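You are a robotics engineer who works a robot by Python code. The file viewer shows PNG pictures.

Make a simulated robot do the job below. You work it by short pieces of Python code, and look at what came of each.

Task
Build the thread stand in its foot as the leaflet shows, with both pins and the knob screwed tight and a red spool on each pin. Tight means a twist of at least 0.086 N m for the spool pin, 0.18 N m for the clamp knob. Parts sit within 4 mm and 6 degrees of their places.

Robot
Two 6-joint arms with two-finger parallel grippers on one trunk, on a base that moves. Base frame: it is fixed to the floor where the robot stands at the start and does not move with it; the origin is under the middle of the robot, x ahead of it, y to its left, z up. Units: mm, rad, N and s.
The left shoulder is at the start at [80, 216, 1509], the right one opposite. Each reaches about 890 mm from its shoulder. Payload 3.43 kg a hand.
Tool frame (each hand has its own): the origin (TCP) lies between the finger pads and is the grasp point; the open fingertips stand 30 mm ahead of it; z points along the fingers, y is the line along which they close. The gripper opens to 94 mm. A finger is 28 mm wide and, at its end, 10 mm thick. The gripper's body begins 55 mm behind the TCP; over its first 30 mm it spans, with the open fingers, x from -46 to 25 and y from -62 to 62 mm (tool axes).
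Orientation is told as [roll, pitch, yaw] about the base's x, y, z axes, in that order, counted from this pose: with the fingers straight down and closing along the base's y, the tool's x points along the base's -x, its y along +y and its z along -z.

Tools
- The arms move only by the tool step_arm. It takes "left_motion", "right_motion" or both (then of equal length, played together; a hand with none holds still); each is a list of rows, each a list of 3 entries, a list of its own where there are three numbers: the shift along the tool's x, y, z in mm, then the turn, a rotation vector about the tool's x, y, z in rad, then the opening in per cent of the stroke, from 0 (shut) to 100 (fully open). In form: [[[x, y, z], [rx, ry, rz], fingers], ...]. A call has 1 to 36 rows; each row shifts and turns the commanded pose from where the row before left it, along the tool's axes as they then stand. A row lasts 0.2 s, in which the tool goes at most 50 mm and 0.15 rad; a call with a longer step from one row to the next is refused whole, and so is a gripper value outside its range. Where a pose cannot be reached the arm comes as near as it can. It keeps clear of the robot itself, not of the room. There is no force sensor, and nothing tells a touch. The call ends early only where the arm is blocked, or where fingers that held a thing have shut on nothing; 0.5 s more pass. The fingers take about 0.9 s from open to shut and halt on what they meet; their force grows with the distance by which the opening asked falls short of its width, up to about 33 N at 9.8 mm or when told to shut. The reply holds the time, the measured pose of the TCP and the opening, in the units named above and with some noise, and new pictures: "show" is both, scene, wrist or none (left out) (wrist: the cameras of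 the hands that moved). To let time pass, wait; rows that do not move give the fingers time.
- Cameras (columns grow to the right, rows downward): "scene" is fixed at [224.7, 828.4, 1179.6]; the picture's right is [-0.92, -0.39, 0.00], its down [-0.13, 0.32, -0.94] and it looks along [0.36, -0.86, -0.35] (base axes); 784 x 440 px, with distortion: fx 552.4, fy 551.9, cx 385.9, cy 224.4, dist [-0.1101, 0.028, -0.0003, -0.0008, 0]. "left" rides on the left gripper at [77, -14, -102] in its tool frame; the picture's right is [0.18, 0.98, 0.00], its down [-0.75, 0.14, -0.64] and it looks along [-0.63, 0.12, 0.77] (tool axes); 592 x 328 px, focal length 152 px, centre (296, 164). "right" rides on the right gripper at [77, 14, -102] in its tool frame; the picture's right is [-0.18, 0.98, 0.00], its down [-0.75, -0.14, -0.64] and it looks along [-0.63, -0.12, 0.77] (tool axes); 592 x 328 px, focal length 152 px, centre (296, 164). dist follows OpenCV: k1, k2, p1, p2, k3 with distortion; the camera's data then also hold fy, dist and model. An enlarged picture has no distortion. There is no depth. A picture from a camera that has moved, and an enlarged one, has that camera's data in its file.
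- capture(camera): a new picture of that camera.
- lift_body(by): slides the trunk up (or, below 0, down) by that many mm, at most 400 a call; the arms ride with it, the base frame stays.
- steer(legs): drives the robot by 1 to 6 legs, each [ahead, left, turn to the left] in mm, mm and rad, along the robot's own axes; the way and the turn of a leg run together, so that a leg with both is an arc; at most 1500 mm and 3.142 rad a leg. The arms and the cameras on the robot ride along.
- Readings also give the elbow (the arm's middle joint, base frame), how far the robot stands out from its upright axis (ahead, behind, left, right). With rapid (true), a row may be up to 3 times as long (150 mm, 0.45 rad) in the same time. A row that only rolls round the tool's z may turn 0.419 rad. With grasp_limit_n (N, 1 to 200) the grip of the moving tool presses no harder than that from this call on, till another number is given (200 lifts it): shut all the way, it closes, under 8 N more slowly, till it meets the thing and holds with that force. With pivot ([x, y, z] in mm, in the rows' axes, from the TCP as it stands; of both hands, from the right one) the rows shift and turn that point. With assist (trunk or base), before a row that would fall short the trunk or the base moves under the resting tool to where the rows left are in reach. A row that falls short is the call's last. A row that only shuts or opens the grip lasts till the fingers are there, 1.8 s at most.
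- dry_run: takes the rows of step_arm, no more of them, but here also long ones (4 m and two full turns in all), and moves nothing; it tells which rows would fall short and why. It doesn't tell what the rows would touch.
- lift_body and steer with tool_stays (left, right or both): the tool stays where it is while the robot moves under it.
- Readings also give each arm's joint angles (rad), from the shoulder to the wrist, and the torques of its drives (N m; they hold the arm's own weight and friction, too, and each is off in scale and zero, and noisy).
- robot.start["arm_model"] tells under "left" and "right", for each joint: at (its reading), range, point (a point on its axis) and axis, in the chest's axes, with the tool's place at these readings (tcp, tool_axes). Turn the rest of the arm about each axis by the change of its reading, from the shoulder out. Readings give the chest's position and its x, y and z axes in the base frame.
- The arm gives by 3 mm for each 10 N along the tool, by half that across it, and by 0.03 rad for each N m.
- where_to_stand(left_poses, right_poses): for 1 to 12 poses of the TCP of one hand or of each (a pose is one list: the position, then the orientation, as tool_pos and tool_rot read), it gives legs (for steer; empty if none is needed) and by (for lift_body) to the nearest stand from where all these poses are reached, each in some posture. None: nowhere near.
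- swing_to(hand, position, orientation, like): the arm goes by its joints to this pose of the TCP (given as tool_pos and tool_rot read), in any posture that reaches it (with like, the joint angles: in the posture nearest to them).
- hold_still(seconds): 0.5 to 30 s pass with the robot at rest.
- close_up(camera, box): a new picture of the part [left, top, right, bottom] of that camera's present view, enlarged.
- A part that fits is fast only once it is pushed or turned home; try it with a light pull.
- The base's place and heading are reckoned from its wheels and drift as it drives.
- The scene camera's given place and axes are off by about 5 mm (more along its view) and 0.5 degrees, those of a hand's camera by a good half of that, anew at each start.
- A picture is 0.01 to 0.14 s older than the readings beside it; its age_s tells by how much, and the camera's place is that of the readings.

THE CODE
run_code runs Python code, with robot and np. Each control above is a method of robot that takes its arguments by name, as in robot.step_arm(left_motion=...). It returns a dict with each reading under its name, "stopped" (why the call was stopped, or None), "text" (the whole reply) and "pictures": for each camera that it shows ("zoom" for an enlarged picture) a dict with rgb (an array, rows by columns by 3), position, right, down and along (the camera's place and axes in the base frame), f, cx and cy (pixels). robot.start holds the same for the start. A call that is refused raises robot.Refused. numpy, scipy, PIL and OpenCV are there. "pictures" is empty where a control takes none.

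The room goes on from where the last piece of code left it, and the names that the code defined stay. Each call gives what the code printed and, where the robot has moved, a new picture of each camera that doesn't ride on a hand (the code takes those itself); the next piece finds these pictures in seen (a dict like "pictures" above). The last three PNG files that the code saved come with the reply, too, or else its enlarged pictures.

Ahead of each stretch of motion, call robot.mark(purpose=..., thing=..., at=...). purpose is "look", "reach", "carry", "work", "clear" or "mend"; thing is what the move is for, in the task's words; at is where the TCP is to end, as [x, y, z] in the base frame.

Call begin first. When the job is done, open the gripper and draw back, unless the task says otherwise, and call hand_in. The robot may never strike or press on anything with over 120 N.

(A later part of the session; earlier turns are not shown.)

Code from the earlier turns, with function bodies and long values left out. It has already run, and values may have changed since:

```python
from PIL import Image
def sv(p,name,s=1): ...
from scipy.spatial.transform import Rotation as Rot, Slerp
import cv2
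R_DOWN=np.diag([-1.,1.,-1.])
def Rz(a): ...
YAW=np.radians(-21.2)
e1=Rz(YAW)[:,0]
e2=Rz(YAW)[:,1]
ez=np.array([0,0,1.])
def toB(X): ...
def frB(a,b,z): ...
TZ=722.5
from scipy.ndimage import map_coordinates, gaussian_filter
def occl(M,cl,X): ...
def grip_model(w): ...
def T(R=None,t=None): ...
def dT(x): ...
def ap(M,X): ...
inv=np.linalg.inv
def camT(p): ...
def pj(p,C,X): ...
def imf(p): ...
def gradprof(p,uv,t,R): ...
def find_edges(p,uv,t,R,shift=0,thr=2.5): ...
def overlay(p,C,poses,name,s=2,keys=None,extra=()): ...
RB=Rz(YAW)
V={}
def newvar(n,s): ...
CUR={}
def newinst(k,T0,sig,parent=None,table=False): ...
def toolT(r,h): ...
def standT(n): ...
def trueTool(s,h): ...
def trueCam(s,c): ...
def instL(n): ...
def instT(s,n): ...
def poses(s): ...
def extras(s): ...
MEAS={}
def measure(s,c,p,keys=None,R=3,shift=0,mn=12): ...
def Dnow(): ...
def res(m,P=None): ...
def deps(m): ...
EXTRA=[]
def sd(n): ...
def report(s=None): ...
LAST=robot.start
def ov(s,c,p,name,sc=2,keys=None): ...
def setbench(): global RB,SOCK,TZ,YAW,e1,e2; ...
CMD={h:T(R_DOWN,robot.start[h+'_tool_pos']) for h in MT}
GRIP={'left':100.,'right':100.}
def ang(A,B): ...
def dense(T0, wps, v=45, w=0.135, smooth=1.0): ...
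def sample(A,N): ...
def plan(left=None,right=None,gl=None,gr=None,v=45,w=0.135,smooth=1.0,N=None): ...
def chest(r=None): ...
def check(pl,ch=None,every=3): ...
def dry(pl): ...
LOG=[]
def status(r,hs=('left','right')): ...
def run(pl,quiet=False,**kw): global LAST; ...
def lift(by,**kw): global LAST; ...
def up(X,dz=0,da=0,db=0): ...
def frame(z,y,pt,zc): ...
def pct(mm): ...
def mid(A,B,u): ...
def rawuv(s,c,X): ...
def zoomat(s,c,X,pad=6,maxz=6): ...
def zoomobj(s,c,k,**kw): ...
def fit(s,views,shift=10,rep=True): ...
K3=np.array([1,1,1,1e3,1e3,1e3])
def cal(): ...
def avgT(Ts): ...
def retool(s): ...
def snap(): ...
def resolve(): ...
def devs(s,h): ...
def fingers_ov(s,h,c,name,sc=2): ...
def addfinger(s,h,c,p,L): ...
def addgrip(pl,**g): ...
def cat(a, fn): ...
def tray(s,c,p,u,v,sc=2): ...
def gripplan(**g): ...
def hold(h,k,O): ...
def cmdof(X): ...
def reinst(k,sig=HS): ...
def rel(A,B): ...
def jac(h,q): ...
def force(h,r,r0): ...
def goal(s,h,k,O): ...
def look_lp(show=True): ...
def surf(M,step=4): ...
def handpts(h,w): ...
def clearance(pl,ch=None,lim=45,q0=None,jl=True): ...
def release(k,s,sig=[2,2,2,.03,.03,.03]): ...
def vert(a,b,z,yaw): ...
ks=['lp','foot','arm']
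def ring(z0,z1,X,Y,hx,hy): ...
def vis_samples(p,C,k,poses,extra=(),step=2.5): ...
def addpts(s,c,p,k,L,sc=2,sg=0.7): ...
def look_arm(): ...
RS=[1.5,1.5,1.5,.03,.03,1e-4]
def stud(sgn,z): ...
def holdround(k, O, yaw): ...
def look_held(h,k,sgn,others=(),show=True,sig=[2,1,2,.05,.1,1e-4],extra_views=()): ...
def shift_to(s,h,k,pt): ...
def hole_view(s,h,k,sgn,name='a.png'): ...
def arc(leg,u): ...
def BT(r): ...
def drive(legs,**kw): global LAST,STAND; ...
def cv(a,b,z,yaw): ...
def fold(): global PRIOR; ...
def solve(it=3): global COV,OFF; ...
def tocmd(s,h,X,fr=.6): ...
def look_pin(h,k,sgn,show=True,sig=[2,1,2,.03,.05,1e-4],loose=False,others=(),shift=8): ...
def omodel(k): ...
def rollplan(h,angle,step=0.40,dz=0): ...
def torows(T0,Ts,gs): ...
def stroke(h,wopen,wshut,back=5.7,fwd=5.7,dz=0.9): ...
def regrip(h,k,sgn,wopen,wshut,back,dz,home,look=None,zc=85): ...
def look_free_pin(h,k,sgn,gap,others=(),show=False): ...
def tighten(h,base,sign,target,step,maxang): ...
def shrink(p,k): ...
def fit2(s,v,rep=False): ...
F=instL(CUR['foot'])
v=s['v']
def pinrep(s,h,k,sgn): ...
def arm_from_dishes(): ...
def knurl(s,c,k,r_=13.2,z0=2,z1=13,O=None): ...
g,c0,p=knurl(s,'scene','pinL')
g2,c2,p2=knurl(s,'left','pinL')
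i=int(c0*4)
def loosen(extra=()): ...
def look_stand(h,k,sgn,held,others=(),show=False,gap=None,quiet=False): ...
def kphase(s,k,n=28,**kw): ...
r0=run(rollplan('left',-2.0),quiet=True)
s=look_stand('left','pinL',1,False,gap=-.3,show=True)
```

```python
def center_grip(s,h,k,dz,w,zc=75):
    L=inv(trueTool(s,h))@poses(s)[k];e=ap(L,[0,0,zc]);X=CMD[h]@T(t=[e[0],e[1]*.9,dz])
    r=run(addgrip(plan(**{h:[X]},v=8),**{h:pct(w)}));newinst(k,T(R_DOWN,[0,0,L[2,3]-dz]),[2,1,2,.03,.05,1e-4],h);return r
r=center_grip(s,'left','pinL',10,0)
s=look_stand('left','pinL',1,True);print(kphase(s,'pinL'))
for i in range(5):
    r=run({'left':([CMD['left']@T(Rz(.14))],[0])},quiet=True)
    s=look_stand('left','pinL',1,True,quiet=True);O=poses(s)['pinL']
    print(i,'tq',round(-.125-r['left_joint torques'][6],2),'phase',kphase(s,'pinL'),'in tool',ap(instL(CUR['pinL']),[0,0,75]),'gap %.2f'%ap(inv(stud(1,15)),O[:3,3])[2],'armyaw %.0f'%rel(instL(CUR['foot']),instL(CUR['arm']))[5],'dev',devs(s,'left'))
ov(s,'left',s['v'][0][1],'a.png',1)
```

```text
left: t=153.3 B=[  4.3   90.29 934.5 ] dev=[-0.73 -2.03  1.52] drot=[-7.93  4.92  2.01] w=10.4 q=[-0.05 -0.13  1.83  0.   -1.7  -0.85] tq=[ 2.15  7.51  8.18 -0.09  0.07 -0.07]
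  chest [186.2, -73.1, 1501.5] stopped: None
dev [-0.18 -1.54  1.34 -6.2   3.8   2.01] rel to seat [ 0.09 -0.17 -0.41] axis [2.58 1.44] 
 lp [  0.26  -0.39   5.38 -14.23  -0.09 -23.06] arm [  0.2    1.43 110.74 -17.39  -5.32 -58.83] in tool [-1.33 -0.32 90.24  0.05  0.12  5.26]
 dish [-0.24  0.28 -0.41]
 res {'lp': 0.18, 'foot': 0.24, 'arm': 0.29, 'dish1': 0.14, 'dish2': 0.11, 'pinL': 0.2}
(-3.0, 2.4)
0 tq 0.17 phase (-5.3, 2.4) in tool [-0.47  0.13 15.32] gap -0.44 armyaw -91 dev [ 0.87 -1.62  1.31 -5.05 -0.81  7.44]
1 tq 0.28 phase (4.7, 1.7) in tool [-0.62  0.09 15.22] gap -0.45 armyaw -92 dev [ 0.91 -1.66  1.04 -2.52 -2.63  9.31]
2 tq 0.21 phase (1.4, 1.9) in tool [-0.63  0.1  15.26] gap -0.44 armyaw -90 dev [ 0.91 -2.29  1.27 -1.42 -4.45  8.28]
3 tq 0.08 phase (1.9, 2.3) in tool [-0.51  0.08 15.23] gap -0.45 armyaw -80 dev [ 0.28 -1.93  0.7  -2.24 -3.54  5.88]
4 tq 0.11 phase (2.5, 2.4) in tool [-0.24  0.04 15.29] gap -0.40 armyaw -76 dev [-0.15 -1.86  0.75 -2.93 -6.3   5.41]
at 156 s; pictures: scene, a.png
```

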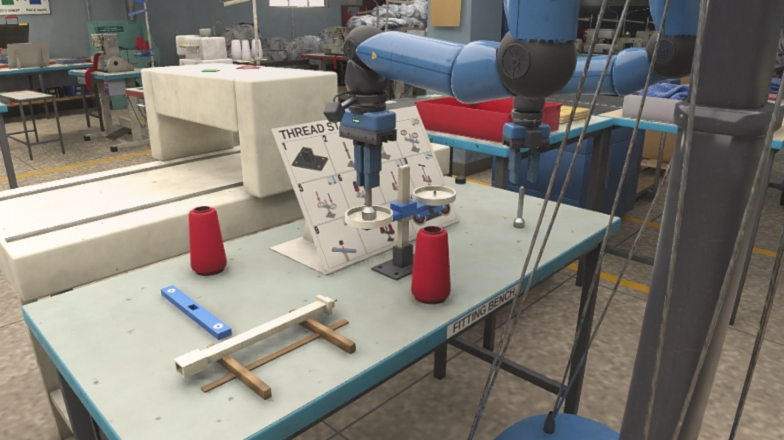

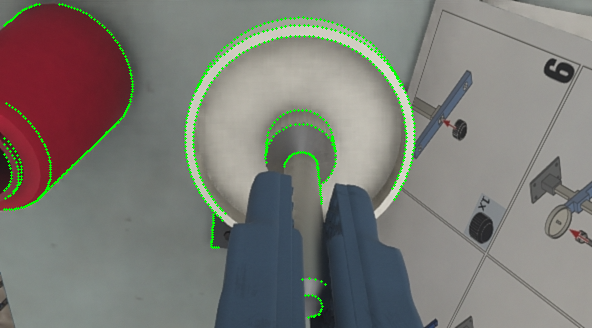

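```python
robot.mark(purpose='clear',thing='spool pin',at=CMD['left'][:3,3].tolist())
r=run(gripplan(left=pct(80)))
s=look_stand('left','pinL',1,False,gap=-.4)
fit(s,[('right',zoomobj(s,'right','pinR'),['pinR']),('scene',zoomobj(s,'scene','pinR'),['pinR'])],6,False);print(devs(s,'right'),ap(inv(trueTool(s,'right')),instL(CUR['pinR'])[:3,3]))
def tilted(pt,az,phi,zc=30):
    az,phi=np.radians(az),np.radians(phi);u=e1*np.cos(az)+e2*np.sin(az);return frame(u*np.sin(phi)-ez*np.cos(phi),np.cross(ez,u),pt,zc)
sp2=instL(CUR['spool2'])[:3,3];gS2=cmdof(tilted(sp2+85*ez,15,25))
pRr=toB(instL(CUR['pinR'])[:3,3]);gR=tocmd(s,'right',vert(pRr[0],pRr[1],TZ+92,148))
c=CMD['left']
pl=plan(left=[(up(c,60),20),up(mid(c,gS2,.5),0)@T(),up(gS2,33+75)],right=[up(gR,48)],smooth=1.8)
w=mid(c,gS2,.5);w[:3,3]=frB(90,215,990)
pl=plan(left=[(up(c,60),20),w,up(gS2,33+75)],right=[up(gR,48)],smooth=1.8)
clearance(pl);r=dry(pl);ov(s,'scene',s['v'][2][1],'a.png',1)
```

```text
left: t=157.6 B=[  4.6   90.09 933.9 ] dev=[-0.43 -2.24  0.92] drot=[-2.6  -5.53  4.99] w=80.1 q=[-0.05 -0.13  1.83  0.   -1.69 -1.55] tq=[ 1.93  6.92  8.19 -0.14  0.08 -0.13]
  chest [186.3, -73.1, 1501.5] stopped: None
dev [-0.07 -1.66 -0.   -2.96 -4.59  6.83] rel to seat [ 0.18 -0.18 -0.51] axis [1.52 1.46] 
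 lp [  0.22  -0.46   5.46 -16.71   0.35 -23.64] arm [  0.21   1.3  111.09 -36.64  -3.08 -69.33] in tool [-1.4   0.79 90.3   1.87  1.08  5.36]
 dish [-0.17  0.21 -0.48]
 res {'lp': 0.22, 'foot': 0.12, 'arm': 0.32, 'dish1': 0.13, 'dish2': 0.19, 'pinL': 0.19}
[-0.15  0.14 -0.75 -1.54  1.16 -4.23] [ -0.19  -0.62 141.31]
left 20 rows ikerr 0.0 qmin [-0.05 -0.13  1.09 -0.   -1.85 -1.56] qmax [ 0.33  0.42  1.98  0.12 -1.07 -0.05] qend [ 0.3   0.42  1.09  0.02 -1.07 -0.05]
right 20 rows ikerr 0.0 qmin [ 0.13 -0.25  1.7   0.   -1.45 -2.71] qmax [ 0.13 -0.25  1.7   0.   -1.45 -2.7 ] qend [ 0.13 -0.25  1.7   0.   -1.45 -2.71]
r.fingers-pinR 18@19; l.fingers-pinL 22@6
every row is in reach
at 158 s; pictures: scene, a.png
```

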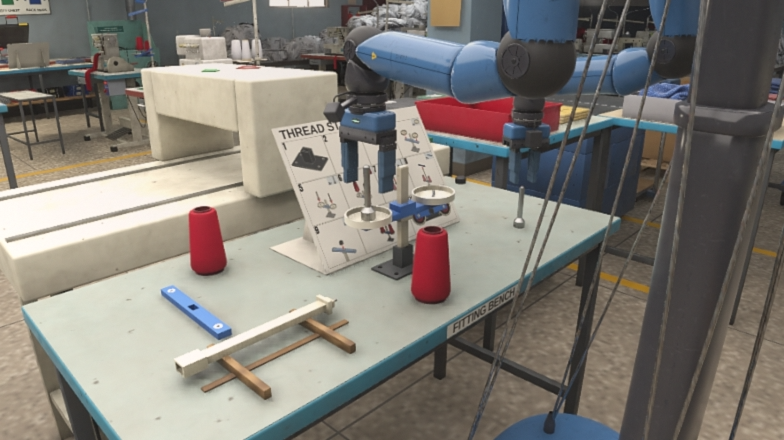

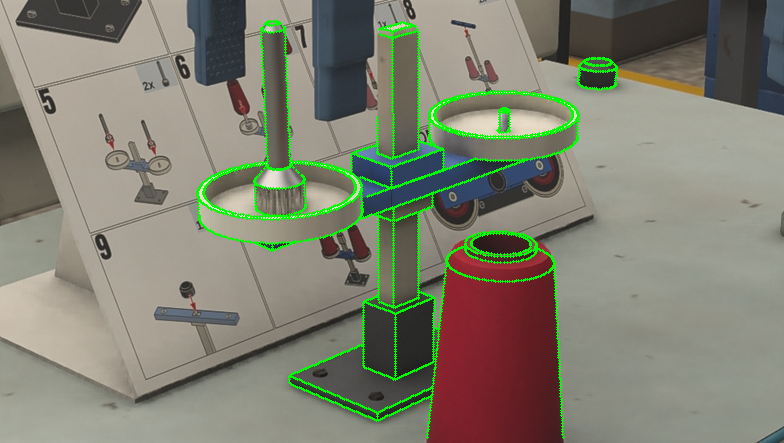

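```python
robot.mark(purpose='clear',thing='spool pin',at=up(gS2,108)[:3,3].tolist())
r=run({'left':pl['left']})
robot.mark(purpose='reach',thing='second spool pin',at=gR[:3,3].tolist())
r=lift(-33);r=run(plan(right=[gR],v=8));s=snap()
v=[('right',zoomobj(s,'right','pinR'),['pinR']),('scene',zoomobj(s,'scene','pinR'),['pinR'])]
fit(s,v,8);L=inv(trueTool(s,'right'))@instL(CUR['pinR']);e=ap(L,[0,0,75]);print(devs(s,'right'),e,L[:3,2]*1e3)
if abs(e[0])<2 and abs(e[1])<2:
    g=CMD['right']@T(t=[.7*e[0],.7*e[1],0])
    r=run({'right':([g,g],[GRIP['right'],pct(5.5)])})
    newinst('pinR',T(R_DOWN,[0,0,L[2,3]]),RS,'right');s=snap()
    v=[('right',zoomobj(s,'right','pinR'),['pinR']),('scene',zoomobj(s,'scene','pinR'),['pinR'])]
    fit(s,v,8);print(V[CUR['pinR']]*K3);ov(s,'right',v[0][1],'a.png',1)
    A=stud(-1,28+8);A[:3,:3]=mid(T(RB),T(A[:3,:3]),.3)[:3,:3]
    pre=cmdof(holdround('pinR',A,203));c=CMD['right']
    w=mid(c,pre,.55);w[:3,3]=frB(-25,-230,975)
    pl=plan(right=[(up(c,30),18),w,(up(pre,12,0,-20),35),(pre,14)],smooth=1.8);clearance(pl);r=dry(pl)
```

```text
left: t=162.1 B=[250.9  278.69 941.5 ] dev=[ 0.75 -0.25  1.28] drot=[-3.75  2.24  4.33] w=80.1 q=[ 0.3   0.42  1.09  0.02 -1.07 -0.05] tq=[ 2.25 16.24  9.15 -0.12  0.69 -0.15]
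  chest [186.2, -73.1, 1501.5] stopped: None
left: t=163.1 B=[250.34 278.47 908.5 ] dev=[ 0.19 -0.47  1.28] drot=[-3.75  2.25  2.33] w=80.1 q=[ 0.3   0.41  1.09  0.02 -1.07 -0.05] tq=[ 1.87 17.36  8.38 -0.1   0.72 -0.13]
right: t=163.1 B=[ -40.79 -357.4   829.1 ] dev=[0.78 0.53 0.17] drot=[-1.48  0.18 -3.55] w=33.8 q=[ 0.13 -0.25  1.7  -0.   -1.45 -2.7 ] tq=[ 0.54  3.58  4.13  0.14  0.11 -0.11]
  chest [186.9, -73.1, 1467.7] stopped: None
right: t=164.2 B=[ -42.11 -357.05  810.7 ] dev=[-0.52  0.4  -2.03] drot=[-2.67  3.73 -6.23] w=33.8 q=[ 0.13 -0.24  1.64 -0.   -1.4  -2.7 ] tq=[ 0.73  3.02  4.44  0.23  0.07 -0.05]
  chest [187.4, -73.2, 1467.7] stopped: None
  s57 right pinR n=255/273 med=0.17 in=0.94
  s57 scene pinR n=187/199 med=0.20 in=0.90
[-0.52 -0.6  -1.21 -2.65  2.94 -6.77] [-0.03 -0.91 16.66] [   -0.98     2.68 -1000.  ]
right: t=165.3 B=[ -41.33 -356.86  811.4 ] dev=[-0.05  0.04 -1.33] drot=[-2.36  2.35  1.77] w=11.2 q=[ 0.13 -0.24  1.64 -0.   -1.4  -2.7 ] tq=[ 0.18  2.85  4.59  0.2  -0.01  0.  ]
  chest [187.3, -73.2, 1467.7] stopped: None
  s58 right pinR n=152/177 med=0.19 in=0.91
  s58 scene pinR n=132/138 med=0.15 in=0.88
[-0.41 -0.01  0.02 -2.88  1.36  0.  ]
right 14 rows ikerr 0.0 qmin [-0.7  -0.27  1.66 -0.01 -1.93 -2.85] qmax [ 0.13  0.09  2.06  0.   -1.41 -2.7 ] qend [-0.7   0.09  1.77 -0.01 -1.87 -2.84]
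r.pinR-table 4@0; r.pinR-arm 8@13; r.pinR-dish2 11@13; l.fingers-spool2 36@0
every row is in reach
at 165 s; pictures: scene, a.png
```

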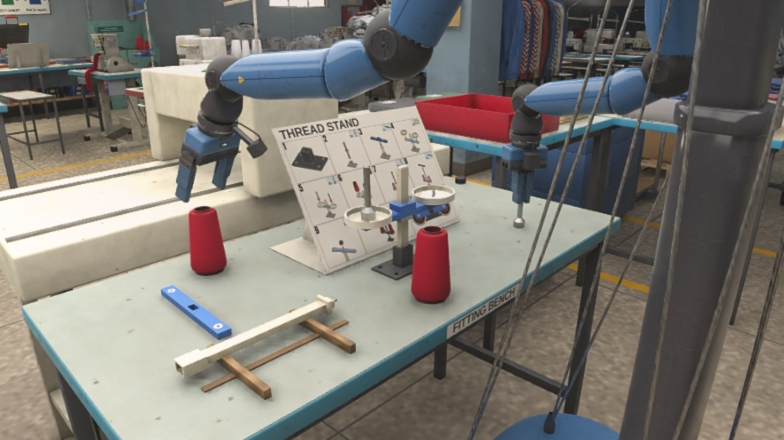

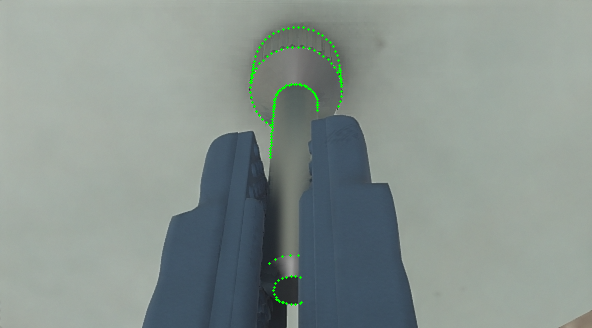

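```python
robot.mark(purpose='carry',thing='second spool pin',at=pre[:3,3].tolist())
r=run(pl);s=look_stand('right','pinR',-1,True,['pinL'],show=True)
print(np.mean([x['right_joint torques'][6] for x,_ in LOG]),np.std([x['right_joint torques'][6] for x,_ in LOG]))
```

```text
right: t=168.5 B=[ -4.72 -77.56 960.5 ] dev=[-0.68  0.85 -1.49] drot=[ 0.69  1.33 -3.46] w=11.2 q=[-0.7   0.09  1.76 -0.01 -1.86 -2.83] tq=[ 0.9   9.91  4.94  0.18  0.17 -0.09]
  chest [187.4, -73.1, 1467.7] stopped: None
dev [-0.03 -0.01 -1.3   0.73  1.89 -4.77] rel to seat [-0.3   0.3  19.59] axis [ -2.42 -26.43] 
 lp [  0.23  -0.39   5.55 -16.42  -0.12 -21.34] arm [  0.13   1.22 111.15 -34.86  -0.3  -70.53] in tool [-0.49 -0.1  91.87 -1.02 -0.38  6.87]
 dish [0.06 0.82 0.02]
 res {'lp': 0.14, 'foot': 0.21, 'arm': 0.29, 'dish1': 0.1, 'dish2': 0.14, 'pinR': 0.2, 'pinL': 0.24}
-0.0723157894736842 0.056315887850381365
at 169 s; pictures: scene, a.png, b.png
```

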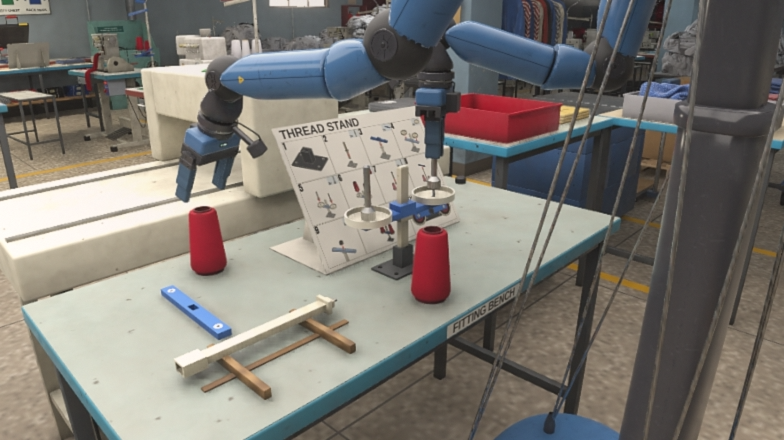

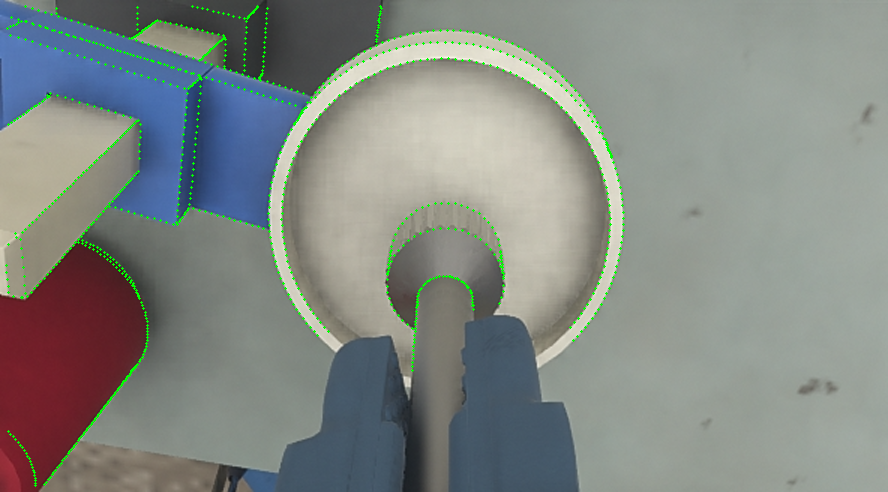

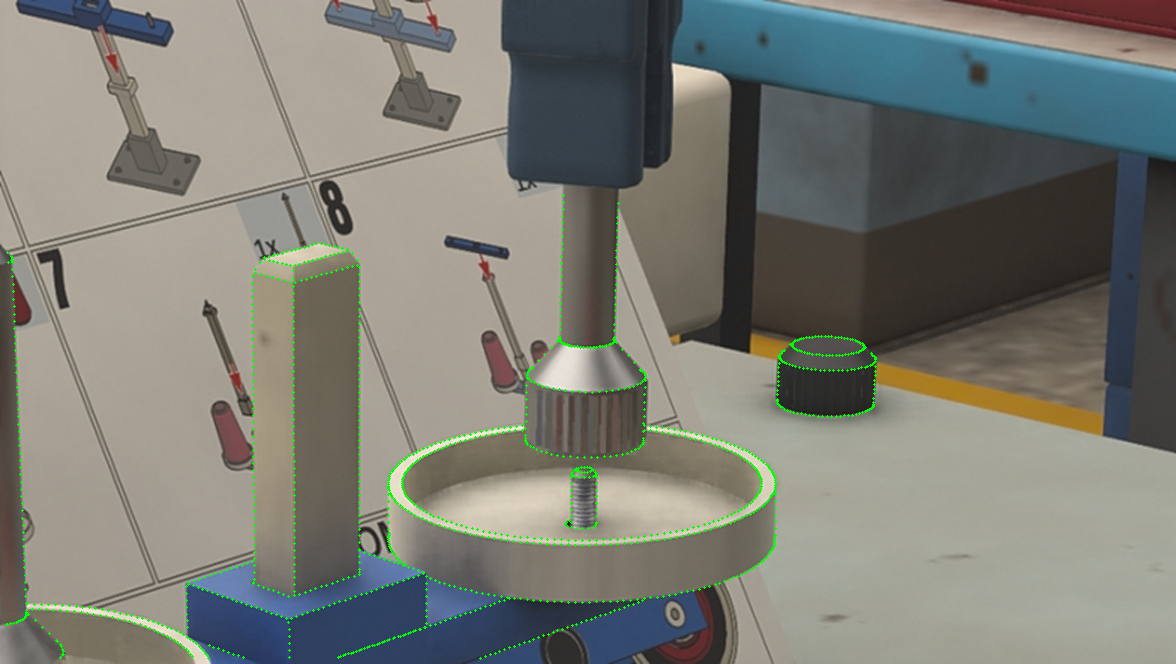

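```python
rfree=LAST
a=shift_to(s,'right','pinR',stud(-1,29)[:3,3]);b=shift_to(s,'right','pinR',stud(-1,22)[:3,3])
robot.mark(purpose='carry',thing='second spool pin',at=up(b,-8)[:3,3].tolist())
r=run(plan(right=[(a,4),(b,2.5)]));s=look_stand('right','pinR',-1,True,['pinL']);print(force('right',r,rfree))
gap=ap(inv(stud(-1,15)),poses(s)['pinR'][:3,3])[2]
if gap<8.5:
    F=instL(CUR['foot']);N_=F@T(t=[0,-84.7,110.6+15+3.56-1.5])
    X=T(Rz(YAW+np.radians(203))@R_DOWN,N_[:3,3]+ez*instL(CUR['pinR'])[2,3]);b=tocmd(s,'right',X);print(RB.T@(b[:3,3]-CMD['right'][:3,3]))
    r=run(plan(right=[(up(CMD['right'],-3.5),2.5),(b,2.5)]));s=look_stand('right','pinR',-1,True,['pinL'],show=True);print(force('right',r,rfree))
    pl=rollplan('right',5.75);clearance(pl);r=dry(pl)
```

```text
right: t=170.1 B=[ -3.31 -79.8  948.3 ] dev=[ 0.47 -0.64 -1.12] drot=[ 0.69  1.33 -5.46] w=11.2 q=[-0.69  0.09  1.73 -0.01 -1.83 -2.84] tq=[ 0.32  9.67  3.91  0.04  0.03 -0.09]
  chest [187.4, -73.1, 1467.7] stopped: None
dev [ 0.75 -0.65 -0.45  1.12  2.04 -5.45] rel to seat [ 0.44 -0.46  8.17] axis [  2.33 -22.51] 
 lp [  0.27  -0.42   5.49 -16.25  -0.14 -19.74] arm [  0.21   1.1  110.97 -32.29  -1.96 -67.63] in tool [-0.54 -0.11 91.91 -0.77 -0.39  6.91]
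 dish [ 0.01  0.83 -0.3 ]
 res {'lp': 0.13, 'foot': 0.19, 'arm': 0.22, 'dish1': 0.09, 'dish2': 0.12, 'pinR': 0.15, 'pinL': 0.24}
[ 1.05  2.88 -2.45 -0.8   0.23 -0.  ]
[ 4.28 -2.04 -9.22]
right: t=171.6 B=[ -0.86 -82.49 939.9 ] dev=[-1.37 -1.29 -0.3 ] drot=[ 2.11 -0.42  1.4 ] w=11.2 q=[-0.68  0.08  1.71  0.   -1.79 -2.86] tq=[ 0.64  8.4   2.73  0.2   0.17 -0.02]
  chest [186.6, -73.4, 1467.8] stopped: None
dev [-0.09 -1.47  1.05  3.47  0.81  0.36] rel to seat [0.03 0.1  3.54] axis [ 2.29 -0.72] 
 lp [  0.26  -0.47   5.35  -2.55   5.4  -19.3 ] arm [  0.75  -0.37 110.64   0.68   4.71 -36.06] in tool [-1.3  -0.51 91.95 -0.68 -0.36  6.95]
 dish [-0.48 -0.59 -0.44]
 res {'lp': 0.16, 'foot': 0.22, 'arm': 0.21, 'dish1': 0.1, 'dish2': 0.14, 'pinR': 0.17, 'pinL': 0.2}
[ 1.9   2.7  -6.6  -0.52  0.41 -0.07]
right 16 rows ikerr 0.0 qmin [-0.68  0.09  1.71 -0.   -1.8  -2.66] qmax [-0.68  0.09  1.71 -0.   -1.8   2.89] qend [-0.68  0.09  1.71 -0.   -1.8   2.89]
r.pinR-arm 1@2; r.pinR-dish2 2@6; l.fingers-spool2 36@0
every row is in reach
at 172 s; pictures: scene, a.png, b.png
```

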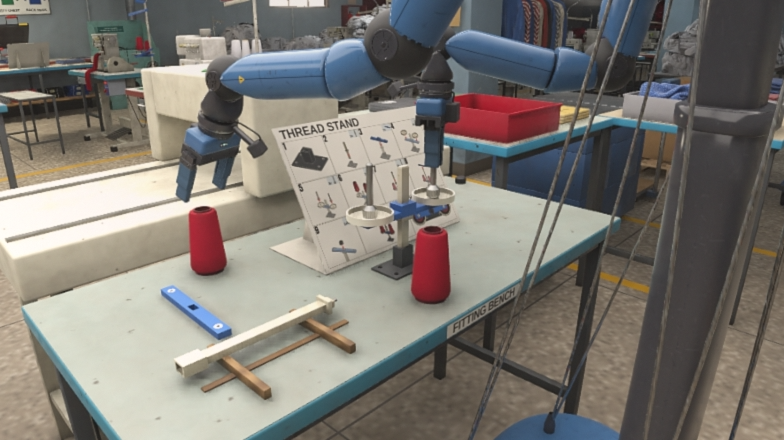

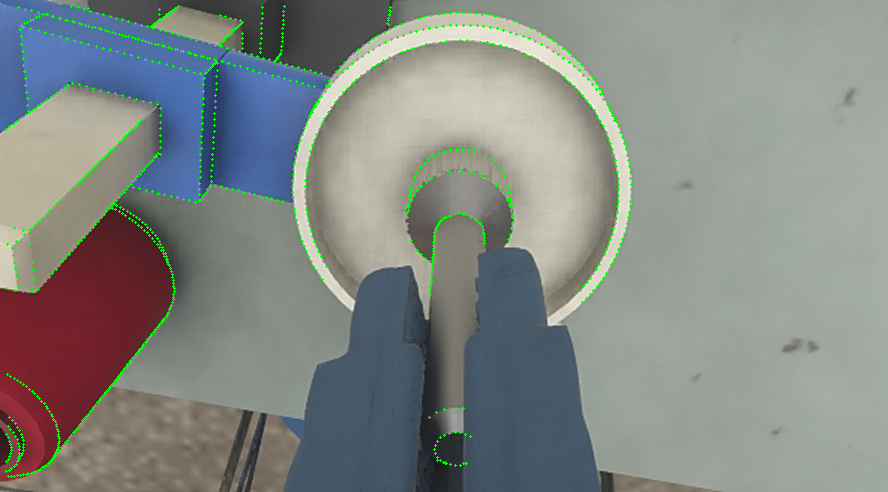

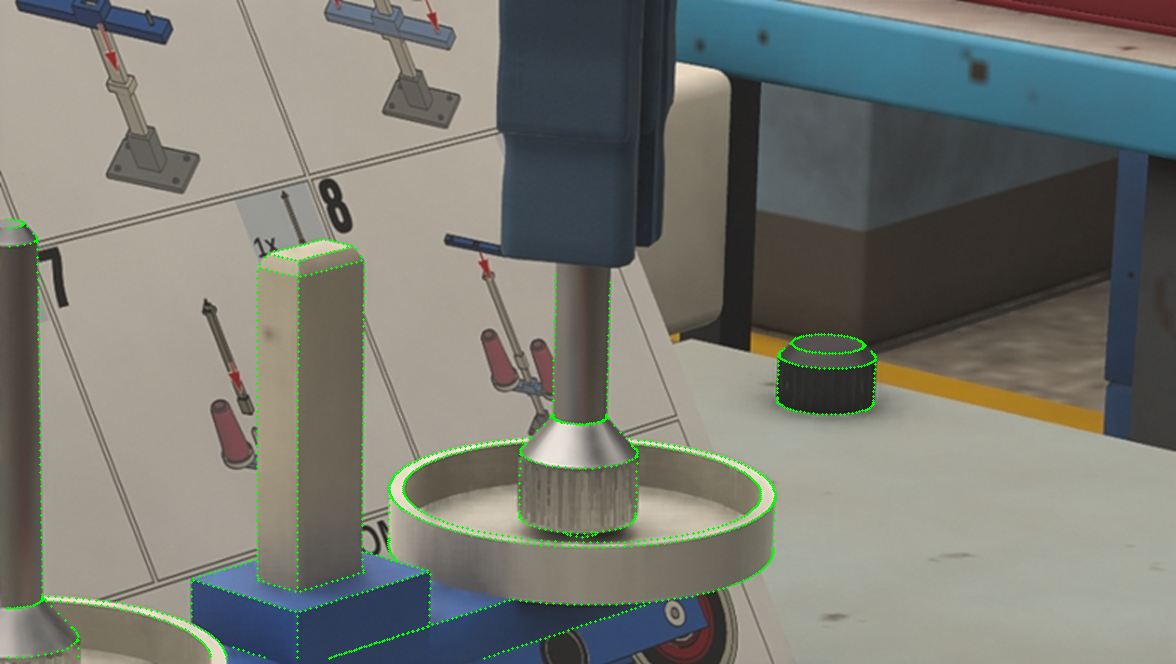

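```python
homeR=CMD['right'][:3,3].copy()
def gapof(s,k,sgn): return ap(inv(stud(sgn,15)),poses(s)[k][:3,3])[2]
def regripR(gap,back,w,dz=.9):
    run(gripplan(right=pct(28)),quiet=True);run(rollplan('right',-back),quiet=True)
    s=look_stand('right','pinR',-1,False,['pinL'],gap=gap,quiet=True);rs=np.mean([np.median(abs(res(m))) for m in MEAS.values() if m['k']=='pinR'])
    L=inv(trueTool(s,'right'))@poses(s)['pinR'];e=ap(L,[0,0,75]);print('offset',e,'res %.2f'%rs)
    assert rs<.45 and abs(e[0])<6 and abs(e[1])<6
    X=CMD['right']@T(t=[e[0] if abs(e[0])>.4 else 0,e[1]*.4,dz]);run({'right':([X,X],[GRIP['right'],pct(w)])},quiet=True)
    newinst('pinR',T(R_DOWN,[0,0,L[2,3]-dz]),[2,1,2,.03,.05,1e-4],'right')
robot.mark(purpose='work',thing='second spool pin',at=CMD['right'][:3,3].tolist())
r=run(pl);s=look_stand('right','pinR',-1,True,['pinL']);gap=gapof(s,'pinR',-1)
if gap<2.95:
    regripR(gap,5.78,6);r=run(rollplan('right',5.78));s=look_stand('right','pinR',-1,True,['pinL'],show=True);gap=gapof(s,'pinR',-1)
```

```text
right: t=175.1 B=[ -0.02 -82.17 939.4 ] dev=[-0.53 -0.97 -0.8 ] drot=[ 1.57  2.62 -4.79] w=11.2 q=[-0.68  0.09  1.71  0.   -1.79  2.9 ] tq=[ 0.82  9.47  4.3   0.17  0.03 -0.08]
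  chest [187.2, -73.3, 1467.7] stopped: None
dev [ 0.08 -0.42  0.27  1.66  3.41 -3.36] rel to seat [-0.22  0.08  2.67] axis [ 3.38 -0.91] 
 lp [  0.28  -0.19   5.38  -0.56   0.02 -13.62] arm [  0.03   0.36 110.74   0.43  -2.11 -15.15] in tool [-0.58 -0.34 91.91 -0.65 -0.38  6.91]
 dish [-0.72 -0.62 -0.39]
 res {'lp': 0.16, 'foot': 0.25, 'arm': 0.22, 'dish1': 0.12, 'dish2': 0.15, 'pinR': 0.21, 'pinL': 0.19}
offset [-1.12 -1.73 16.52] res 0.19
right: t=185.0 B=[ -0.71 -81.79 939.6 ] dev=[ 0.09 -0.74  0.3 ] drot=[-4.38 -0.48  0.21] w=11.2 q=[-0.69  0.08  1.71 -0.01 -1.79  2.9 ] tq=[ 0.8   9.38  4.9   0.19  0.05 -0.03]
  chest [187.1, -73.9, 1468.5] stopped: None
dev [ 0.83 -0.1   0.33 -7.88  1.93 -0.77] rel to seat [-0.1   0.    2.07] axis [2.46 2.1 ] 
 lp [  0.33   0.03   5.41   0.48  -1.83 -15.42] arm [  0.25  -0.32 110.92 -10.79  -1.66 -23.57] in tool [-0.68 -0.22 90.53 -0.38 -0.41  5.53]
 dish [-0.62 -0.6  -0.07]
 res {'lp': 0.13, 'foot': 0.26, 'arm': 0.22, 'dish1': 0.1, 'dish2': 0.13, 'pinR': 0.18, 'pinL': 0.18}
at 185 s; pictures: scene, a.png, b.png
```

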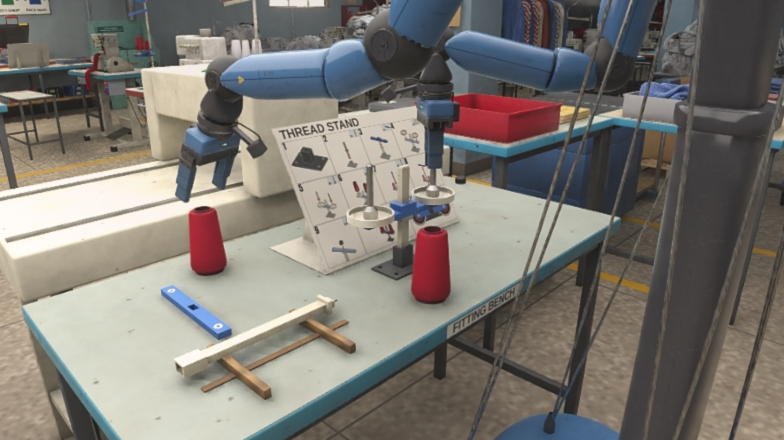

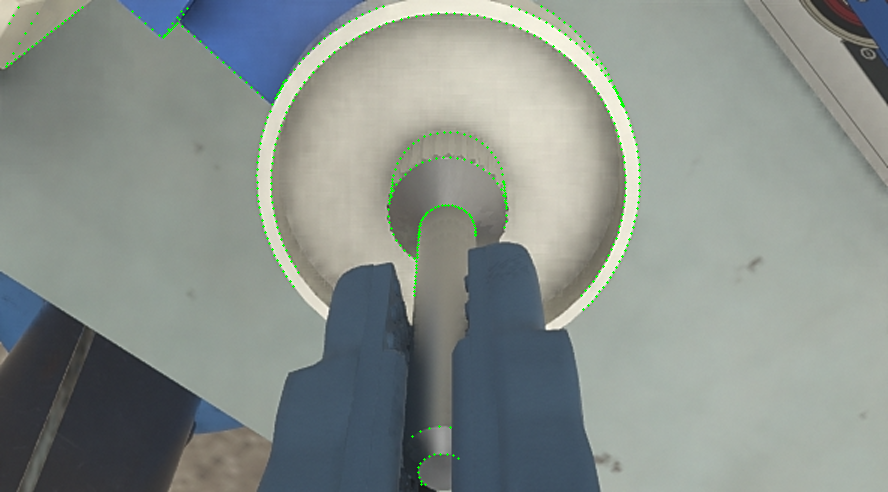

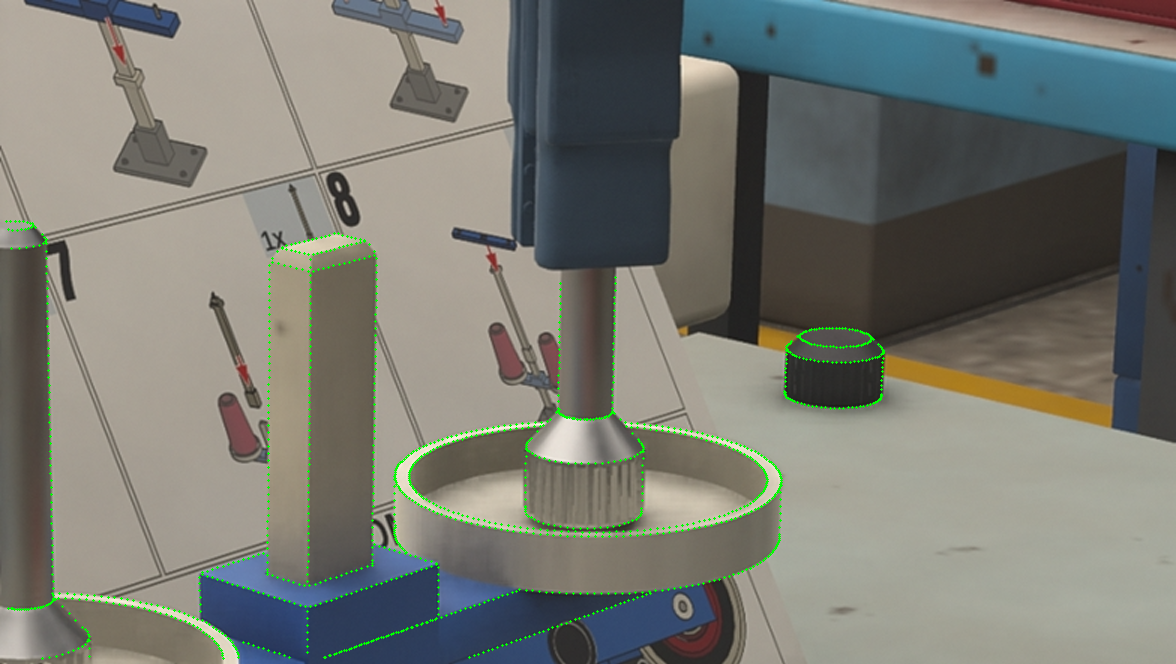

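```python
def regripR(gap,back,w,dz=.9):
    run(gripplan(right=pct(28)),quiet=True);run(rollplan('right',-back),quiet=True)
    s=look_stand('right','pinR',-1,False,['pinL'],gap=gap,quiet=True);rs=np.mean([np.median(abs(res(m))) for m in MEAS.values() if m['k']=='pinR'])
    L=inv(trueTool(s,'right'))@poses(s)['pinR'];e=ap(L,[0,0,75]);print('offset',e,'res %.2f'%rs)
    assert rs<.45 and abs(e[0])<6 and abs(e[1])<6
    X=CMD['right']@T(t=[e[0] if abs(e[0])>.4 else 0,e[1]*.4,0]);run({'right':([X,X,X@T(t=[0,0,dz])],[GRIP['right'],pct(w),pct(w)])},quiet=True)
    newinst('pinR',T(R_DOWN,[0,0,L[2,3]]),[2,1,2,.03,.05,1e-4],'right')
for i in range(2):
    robot.mark(purpose='work',thing='second spool pin',at=up(CMD['right'],-1)[:3,3].tolist())
    regripR(gap,5.78,6,1.1);r=run(rollplan('right',5.78));s=look_stand('right','pinR',-1,True,['pinL'],show=i==1);gap=gapof(s,'pinR',-1)
```

```text
offset [ 0.77  0.05 16.87] res 0.19
right: t=194.4 B=[ -0.35 -81.33 938.  ] dev=[-0.26 -0.59 -0.2 ] drot=[ 3.41  0.05 -3.79] w=11.5 q=[-0.68  0.08  1.71  0.   -1.79  2.9 ] tq=[-0.05  8.37  3.09  0.15  0.21 -0.03]
  chest [185.5, -73.0, 1469.4] stopped: None
dev [ 0.13 -1.09  0.37  2.95  2.83 -2.97] rel to seat [-0.22  0.04  0.86] axis [4.29 0.09] 
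 lp [  0.27   0.06   5.45  -4.48   0.19 -13.58] arm [  0.5    1.01 110.87   2.77  -4.11 -20.04] in tool [ 0.27 -0.32 91.9   0.16 -0.39  6.9 ]
 dish [-0.81 -0.56 -0.38]
 res {'lp': 0.11, 'foot': 0.27, 'arm': 0.24, 'dish1': 0.1, 'dish2': 0.15, 'pinR': 0.2, 'pinL': 0.26}
offset [-0.27 -0.52 16.15] res 0.17
right: t=203.7 B=[ -0.7  -81.25 937.3 ] dev=[-0.52 -0.7   0.2 ] drot=[-0.33 -3.41 -0.8 ] w=11.4 q=[-0.68  0.08  1.71 -0.   -1.78  2.9 ] tq=[ 1.12  9.16  4.18  0.18  0.19 -0.15]
  chest [187.3, -73.7, 1469.1] stopped: None
dev [-0.52 -0.4   0.61 -1.11 -1.18 -1.23] rel to seat [-0.19  0.09  0.03] axis [ 2.08 -0.99] 
 lp [ 0.41  0.16  5.38 -3.36 -2.84 -9.53] arm [  0.21   0.95 110.65  -2.68  -4.84 -25.41] in tool [-0.3  -0.36 91.62 -0.32 -0.37  6.62]
 dish [-0.96 -0.42 -0.3 ]
 res {'lp': 0.12, 'foot': 0.27, 'arm': 0.16, 'dish1': 0.09, 'dish2': 0.12, 'pinR': 0.2, 'pinL': 0.17}
at 204 s; pictures: scene, a.png, b.png
```

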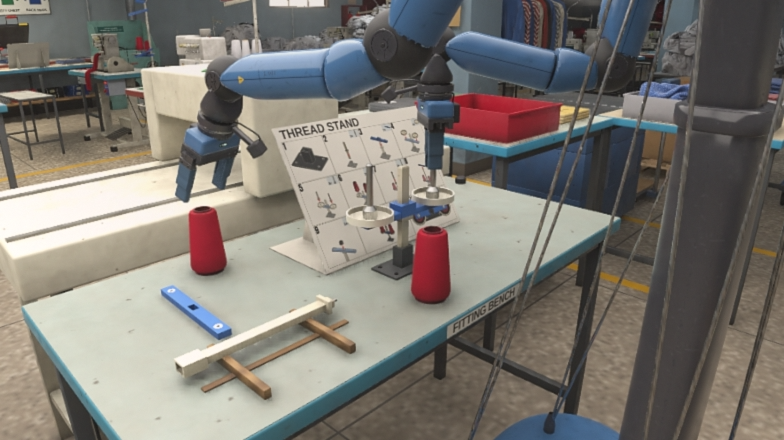

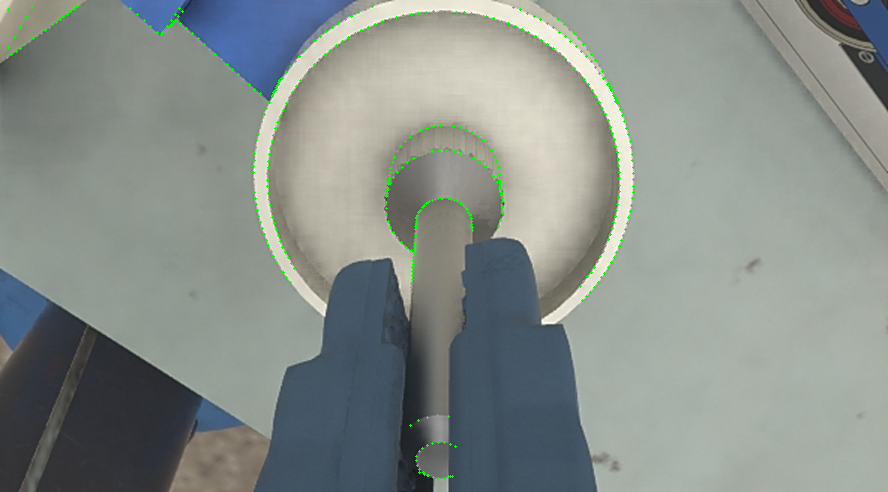

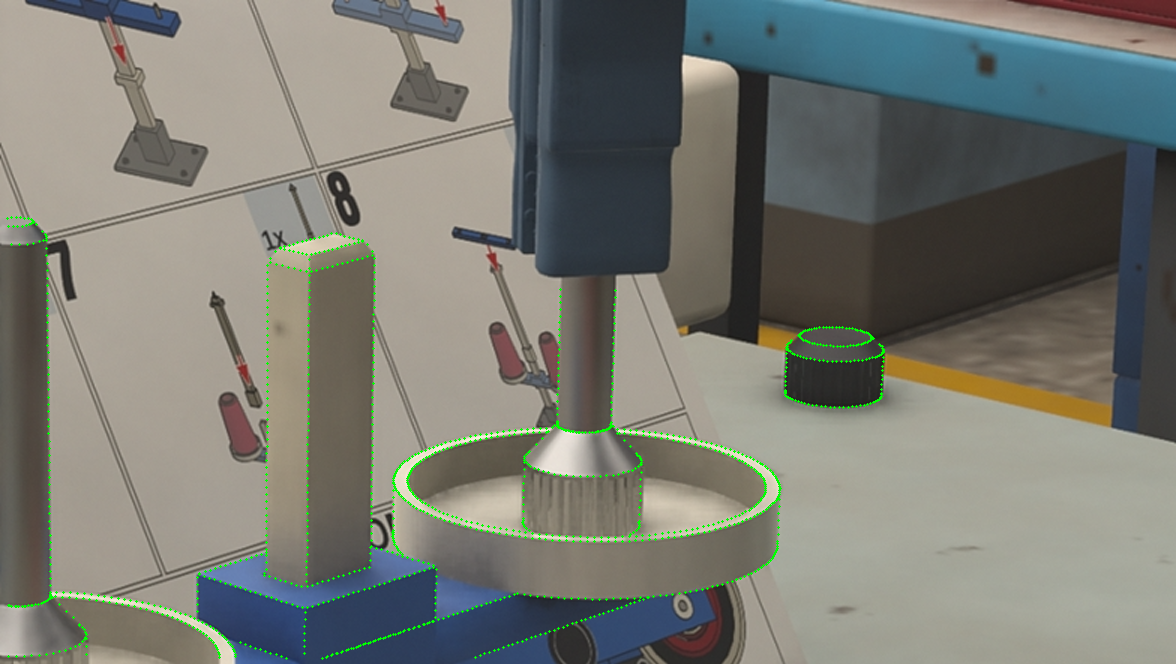

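```python
robot.mark(purpose='work',thing='second spool pin',at=CMD['right'][:3,3].tolist())
regripR(gap,3.6,0,.3);r=run(rollplan('right',1.6))
s=look_stand('right','pinR',-1,True,['pinL']);ph0=kphase(s,'pinR');print(ph0)
def tighten2(h,k,look,base,sign,target,nmax,step=.14,n=28,**kw):
    global ph0
    per=360/n;stall=0;pk=0
    for i in range(nmax):
        r=run({h:([CMD[h]@T(Rz(step))],[GRIP[h]])},quiet=True);s=look();ph=kphase(s,k,n,**kw)
        d=(ph0[0]-ph[0]+2)%per-2;ph0=ph;t=sign*(r[h+'_joint torques'][6]-base);pk=max(pk,t)
        print(i,'tq %.2f'%t,'turned %.1f deg'%d,ph,'in tool',instL(CUR[k])[:3,3],'armyaw %.0f'%rel(instL(CUR['foot']),instL(CUR['arm']))[5],'dev',devs(s,h))
        stall=stall+1 if d<np.degrees(step)*.55 else 0
        if (stall>=2 and pk>target) or stall>=4:break
    return s
s=tighten2('right','pinR',lambda:look_stand('right','pinR',-1,True,['pinL'],quiet=True),-.072,1,.17,13)
pinrep(s,'right','pinR',-1);ov(s,'scene',s['v'][3][1],'a.png',1)
```

```text
offset [-0.47  0.05 16.56] res 0.19
right: t=209.4 B=[ -1.62 -81.93 935.9 ] dev=[-1.5  -1.85 -0.9 ] drot=[-6.47  2.37  0.2 ] w=10.9 q=[-0.68  0.09  1.7  -0.   -1.79  0.9 ] tq=[ 0.67  9.35  4.54  0.26  0.06 -0.12]
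  chest [187.2, -74.0, 1469.1] stopped: None
dev [-0.41 -0.64  0.66 -4.47  1.95  1.13] rel to seat [ 0.03  0.18 -0.39] axis [ 4.22 -3.37] 
 lp [  0.28   0.13   5.34  -3.15   1.14 -18.05] arm [  0.78   0.83 110.6   -4.2   -2.1  -39.68] in tool [ 0.73 -0.08 91.75  0.54 -0.41  6.75]
 dish [-0.39 -0.32 -0.46]
 res {'lp': 0.14, 'foot': 0.15, 'arm': 0.19, 'dish1': 0.11, 'dish2': 0.14, 'pinR': 0.18, 'pinL': 0.19}
(-4.7, 1.0)
0 tq 0.02 turned 8.9 deg (-0.7, 0.7) in tool [ 0.71 -0.17 91.77] armyaw -32 dev [ 0.   -0.45  0.84 -5.2   0.33  1.65]
1 tq 0.06 turned 9.3 deg (2.9, 0.8) in tool [ 0.78 -0.17 91.66] armyaw -32 dev [-0.65 -0.64  0.62 -1.76 -3.3   1.55]
2 tq 0.03 turned 8.1 deg (-5.2, 0.7) in tool [ 0.69 -0.2  91.7 ] armyaw -41 dev [-0.41 -0.77  0.59 -2.23  1.21  4.2 ]
3 tq 0.16 turned 6.8 deg (0.9, 0.6) in tool [ 1.17 -0.32 91.6 ] armyaw -47 dev [-0.03 -1.17  0.32 -3.29  3.56  4.33]
4 tq 0.10 turned 1.5 deg (-0.6, 1.4) in tool [ 0.96 -0.35 91.62] armyaw -49 dev [-0.53 -0.99  0.27 -4.44  1.69  7.57]
5 tq 0.23 turned 3.8 deg (-4.4, 1.4) in tool [ 1.37 -0.51 91.52] armyaw -54 dev [-0.43 -0.73  0.4  -9.5   2.82  5.9 ]
dev [-0.43 -0.73  0.4  -9.5   2.82  5.9 ] rel to seat [ 0.04  0.13 -0.47] axis [-0.38 -2.06] 
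 lp [ -0.09  -0.11   5.41  -7.91  11.95 -18.12] arm [  1.34   1.17 110.81  -1.74  10.26 -54.28] in tool [ 1.37 -0.51 91.52  0.22 -0.37  6.53]
 dish [-0.41 -0.4  -0.53]
at 213 s; pictures: scene, a.png
```

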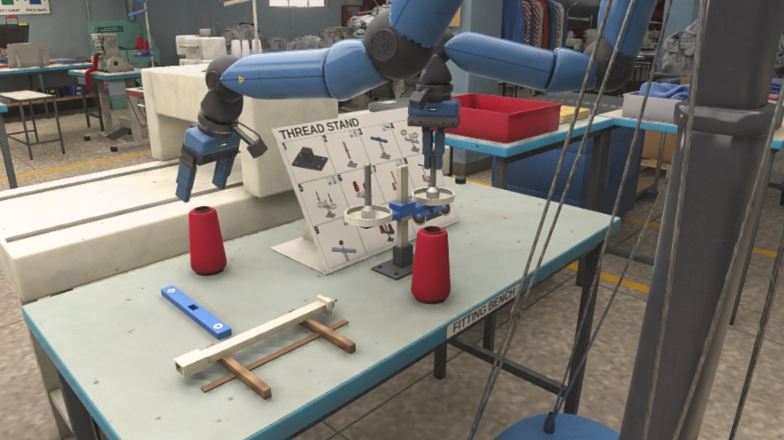

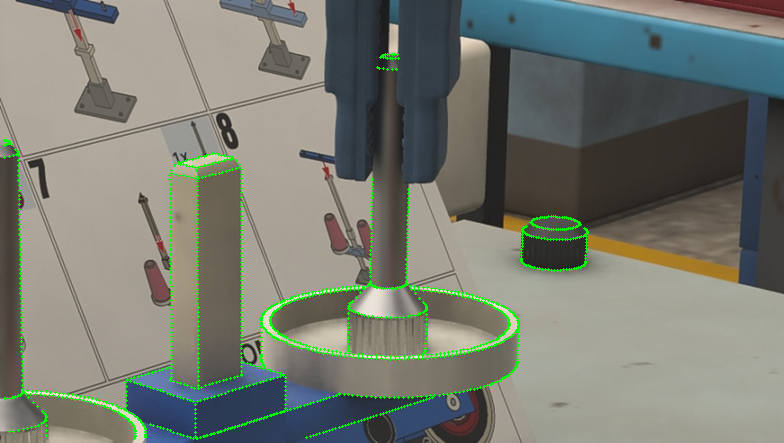

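```python
s=tighten2('right','pinR',lambda:look_stand('right','pinR',-1,True,['pinL'],quiet=True),-.072,1,.17,2)
pinrep(s,'right','pinR',-1);ov(s,'scene',s['v'][3][1],'a.png',1)
```

```text
0 tq 0.20 turned 4.1 deg (4.4, 2.1) in tool [ 1.34 -0.64 91.59] armyaw -62 dev [-0.93 -0.93  0.22 -5.17  1.63  8.81]
1 tq 0.18 turned 1.2 deg (3.2, 2.7) in tool [ 1.08 -0.64 91.55] armyaw -65 dev [-1.08 -0.64  0.18 -6.6   4.39  3.21]
dev [-1.08 -0.64  0.18 -6.6   4.39  3.21] rel to seat [ 0.02  0.11 -0.45] axis [ 0.89 -2.03] 
 lp [ -0.41  -0.13   5.49 -13.14  18.64  -5.07] arm [  1.74   1.53 111.11   5.15   8.82 -64.89] in tool [ 1.08 -0.64 91.55 -0.26 -0.43  6.56]
 dish [-0.5  -0.44 -0.52]
at 215 s; pictures: scene, a.png
```

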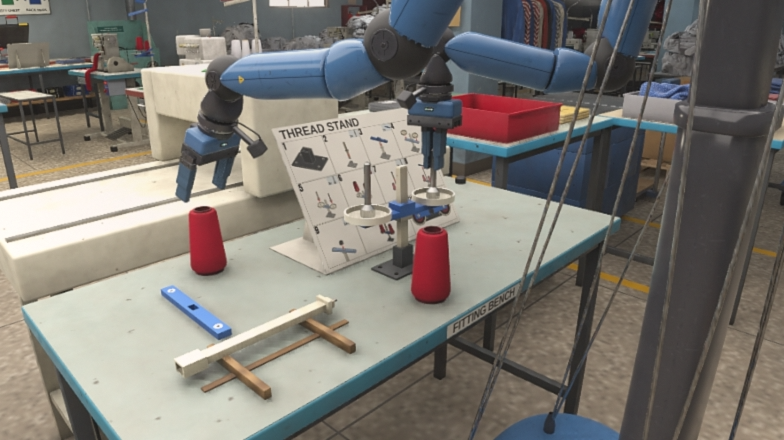

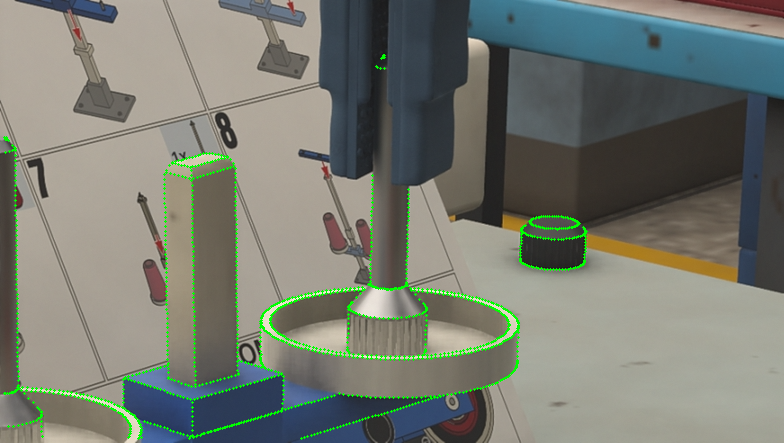

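```python
F=instL(CUR['foot']);O=poses(s)['pinR'];d=ap(F,[0.3,-84.8,0])-O[:3,3];d[2]=0;print(RB.T@d)
b=CMD['right']@T(Rz(-.085));b[:3,3]+=d
robot.mark(purpose='work',thing='spool arm',at=b[:3,3].tolist())
r=run(plan(right=[b],v=2,w=.04));s=look_stand('right','pinR',-1,True,['pinL']);print(kphase(s,'pinR'))
```

```text
[ 3.92 -1.49  0.  ]
right: t=216.0 B=[  4.44 -82.04 937.6 ] dev=[ 0.63 -0.46  0.8 ] drot=[-5.6  -0.04 -2.8 ] w=10.9 q=[-0.68  0.09  1.69 -0.01 -1.78  1.93] tq=[ 0.87 10.31  4.14  0.38  0.37 -0.05]
  chest [187.4, -73.1, 1468.6] stopped: None
dev [ 0.04 -0.62  0.01 -6.29  0.42 -3.16] rel to seat [ 0.21  0.18 -0.18] axis [-1.5  -1.05] 
 lp [-0.14 -0.31  5.38  0.45  7.96  8.22] arm [  0.5    0.08 110.63   6.     6.4   11.95] in tool [ 1.02 -0.48 91.64 -0.26 -0.39  6.65]
 dish [-0.3  -0.39 -0.23]
 res {'lp': 0.14, 'foot': 0.24, 'arm': 0.18, 'dish1': 0.13, 'dish2': 0.13, 'pinR': 0.22, 'pinL': 0.17}
(-5.0, 2.2)
at 216 s; pictures: scene, 763_zoom.png, 764_zoom.png, 765_zoom.png
```

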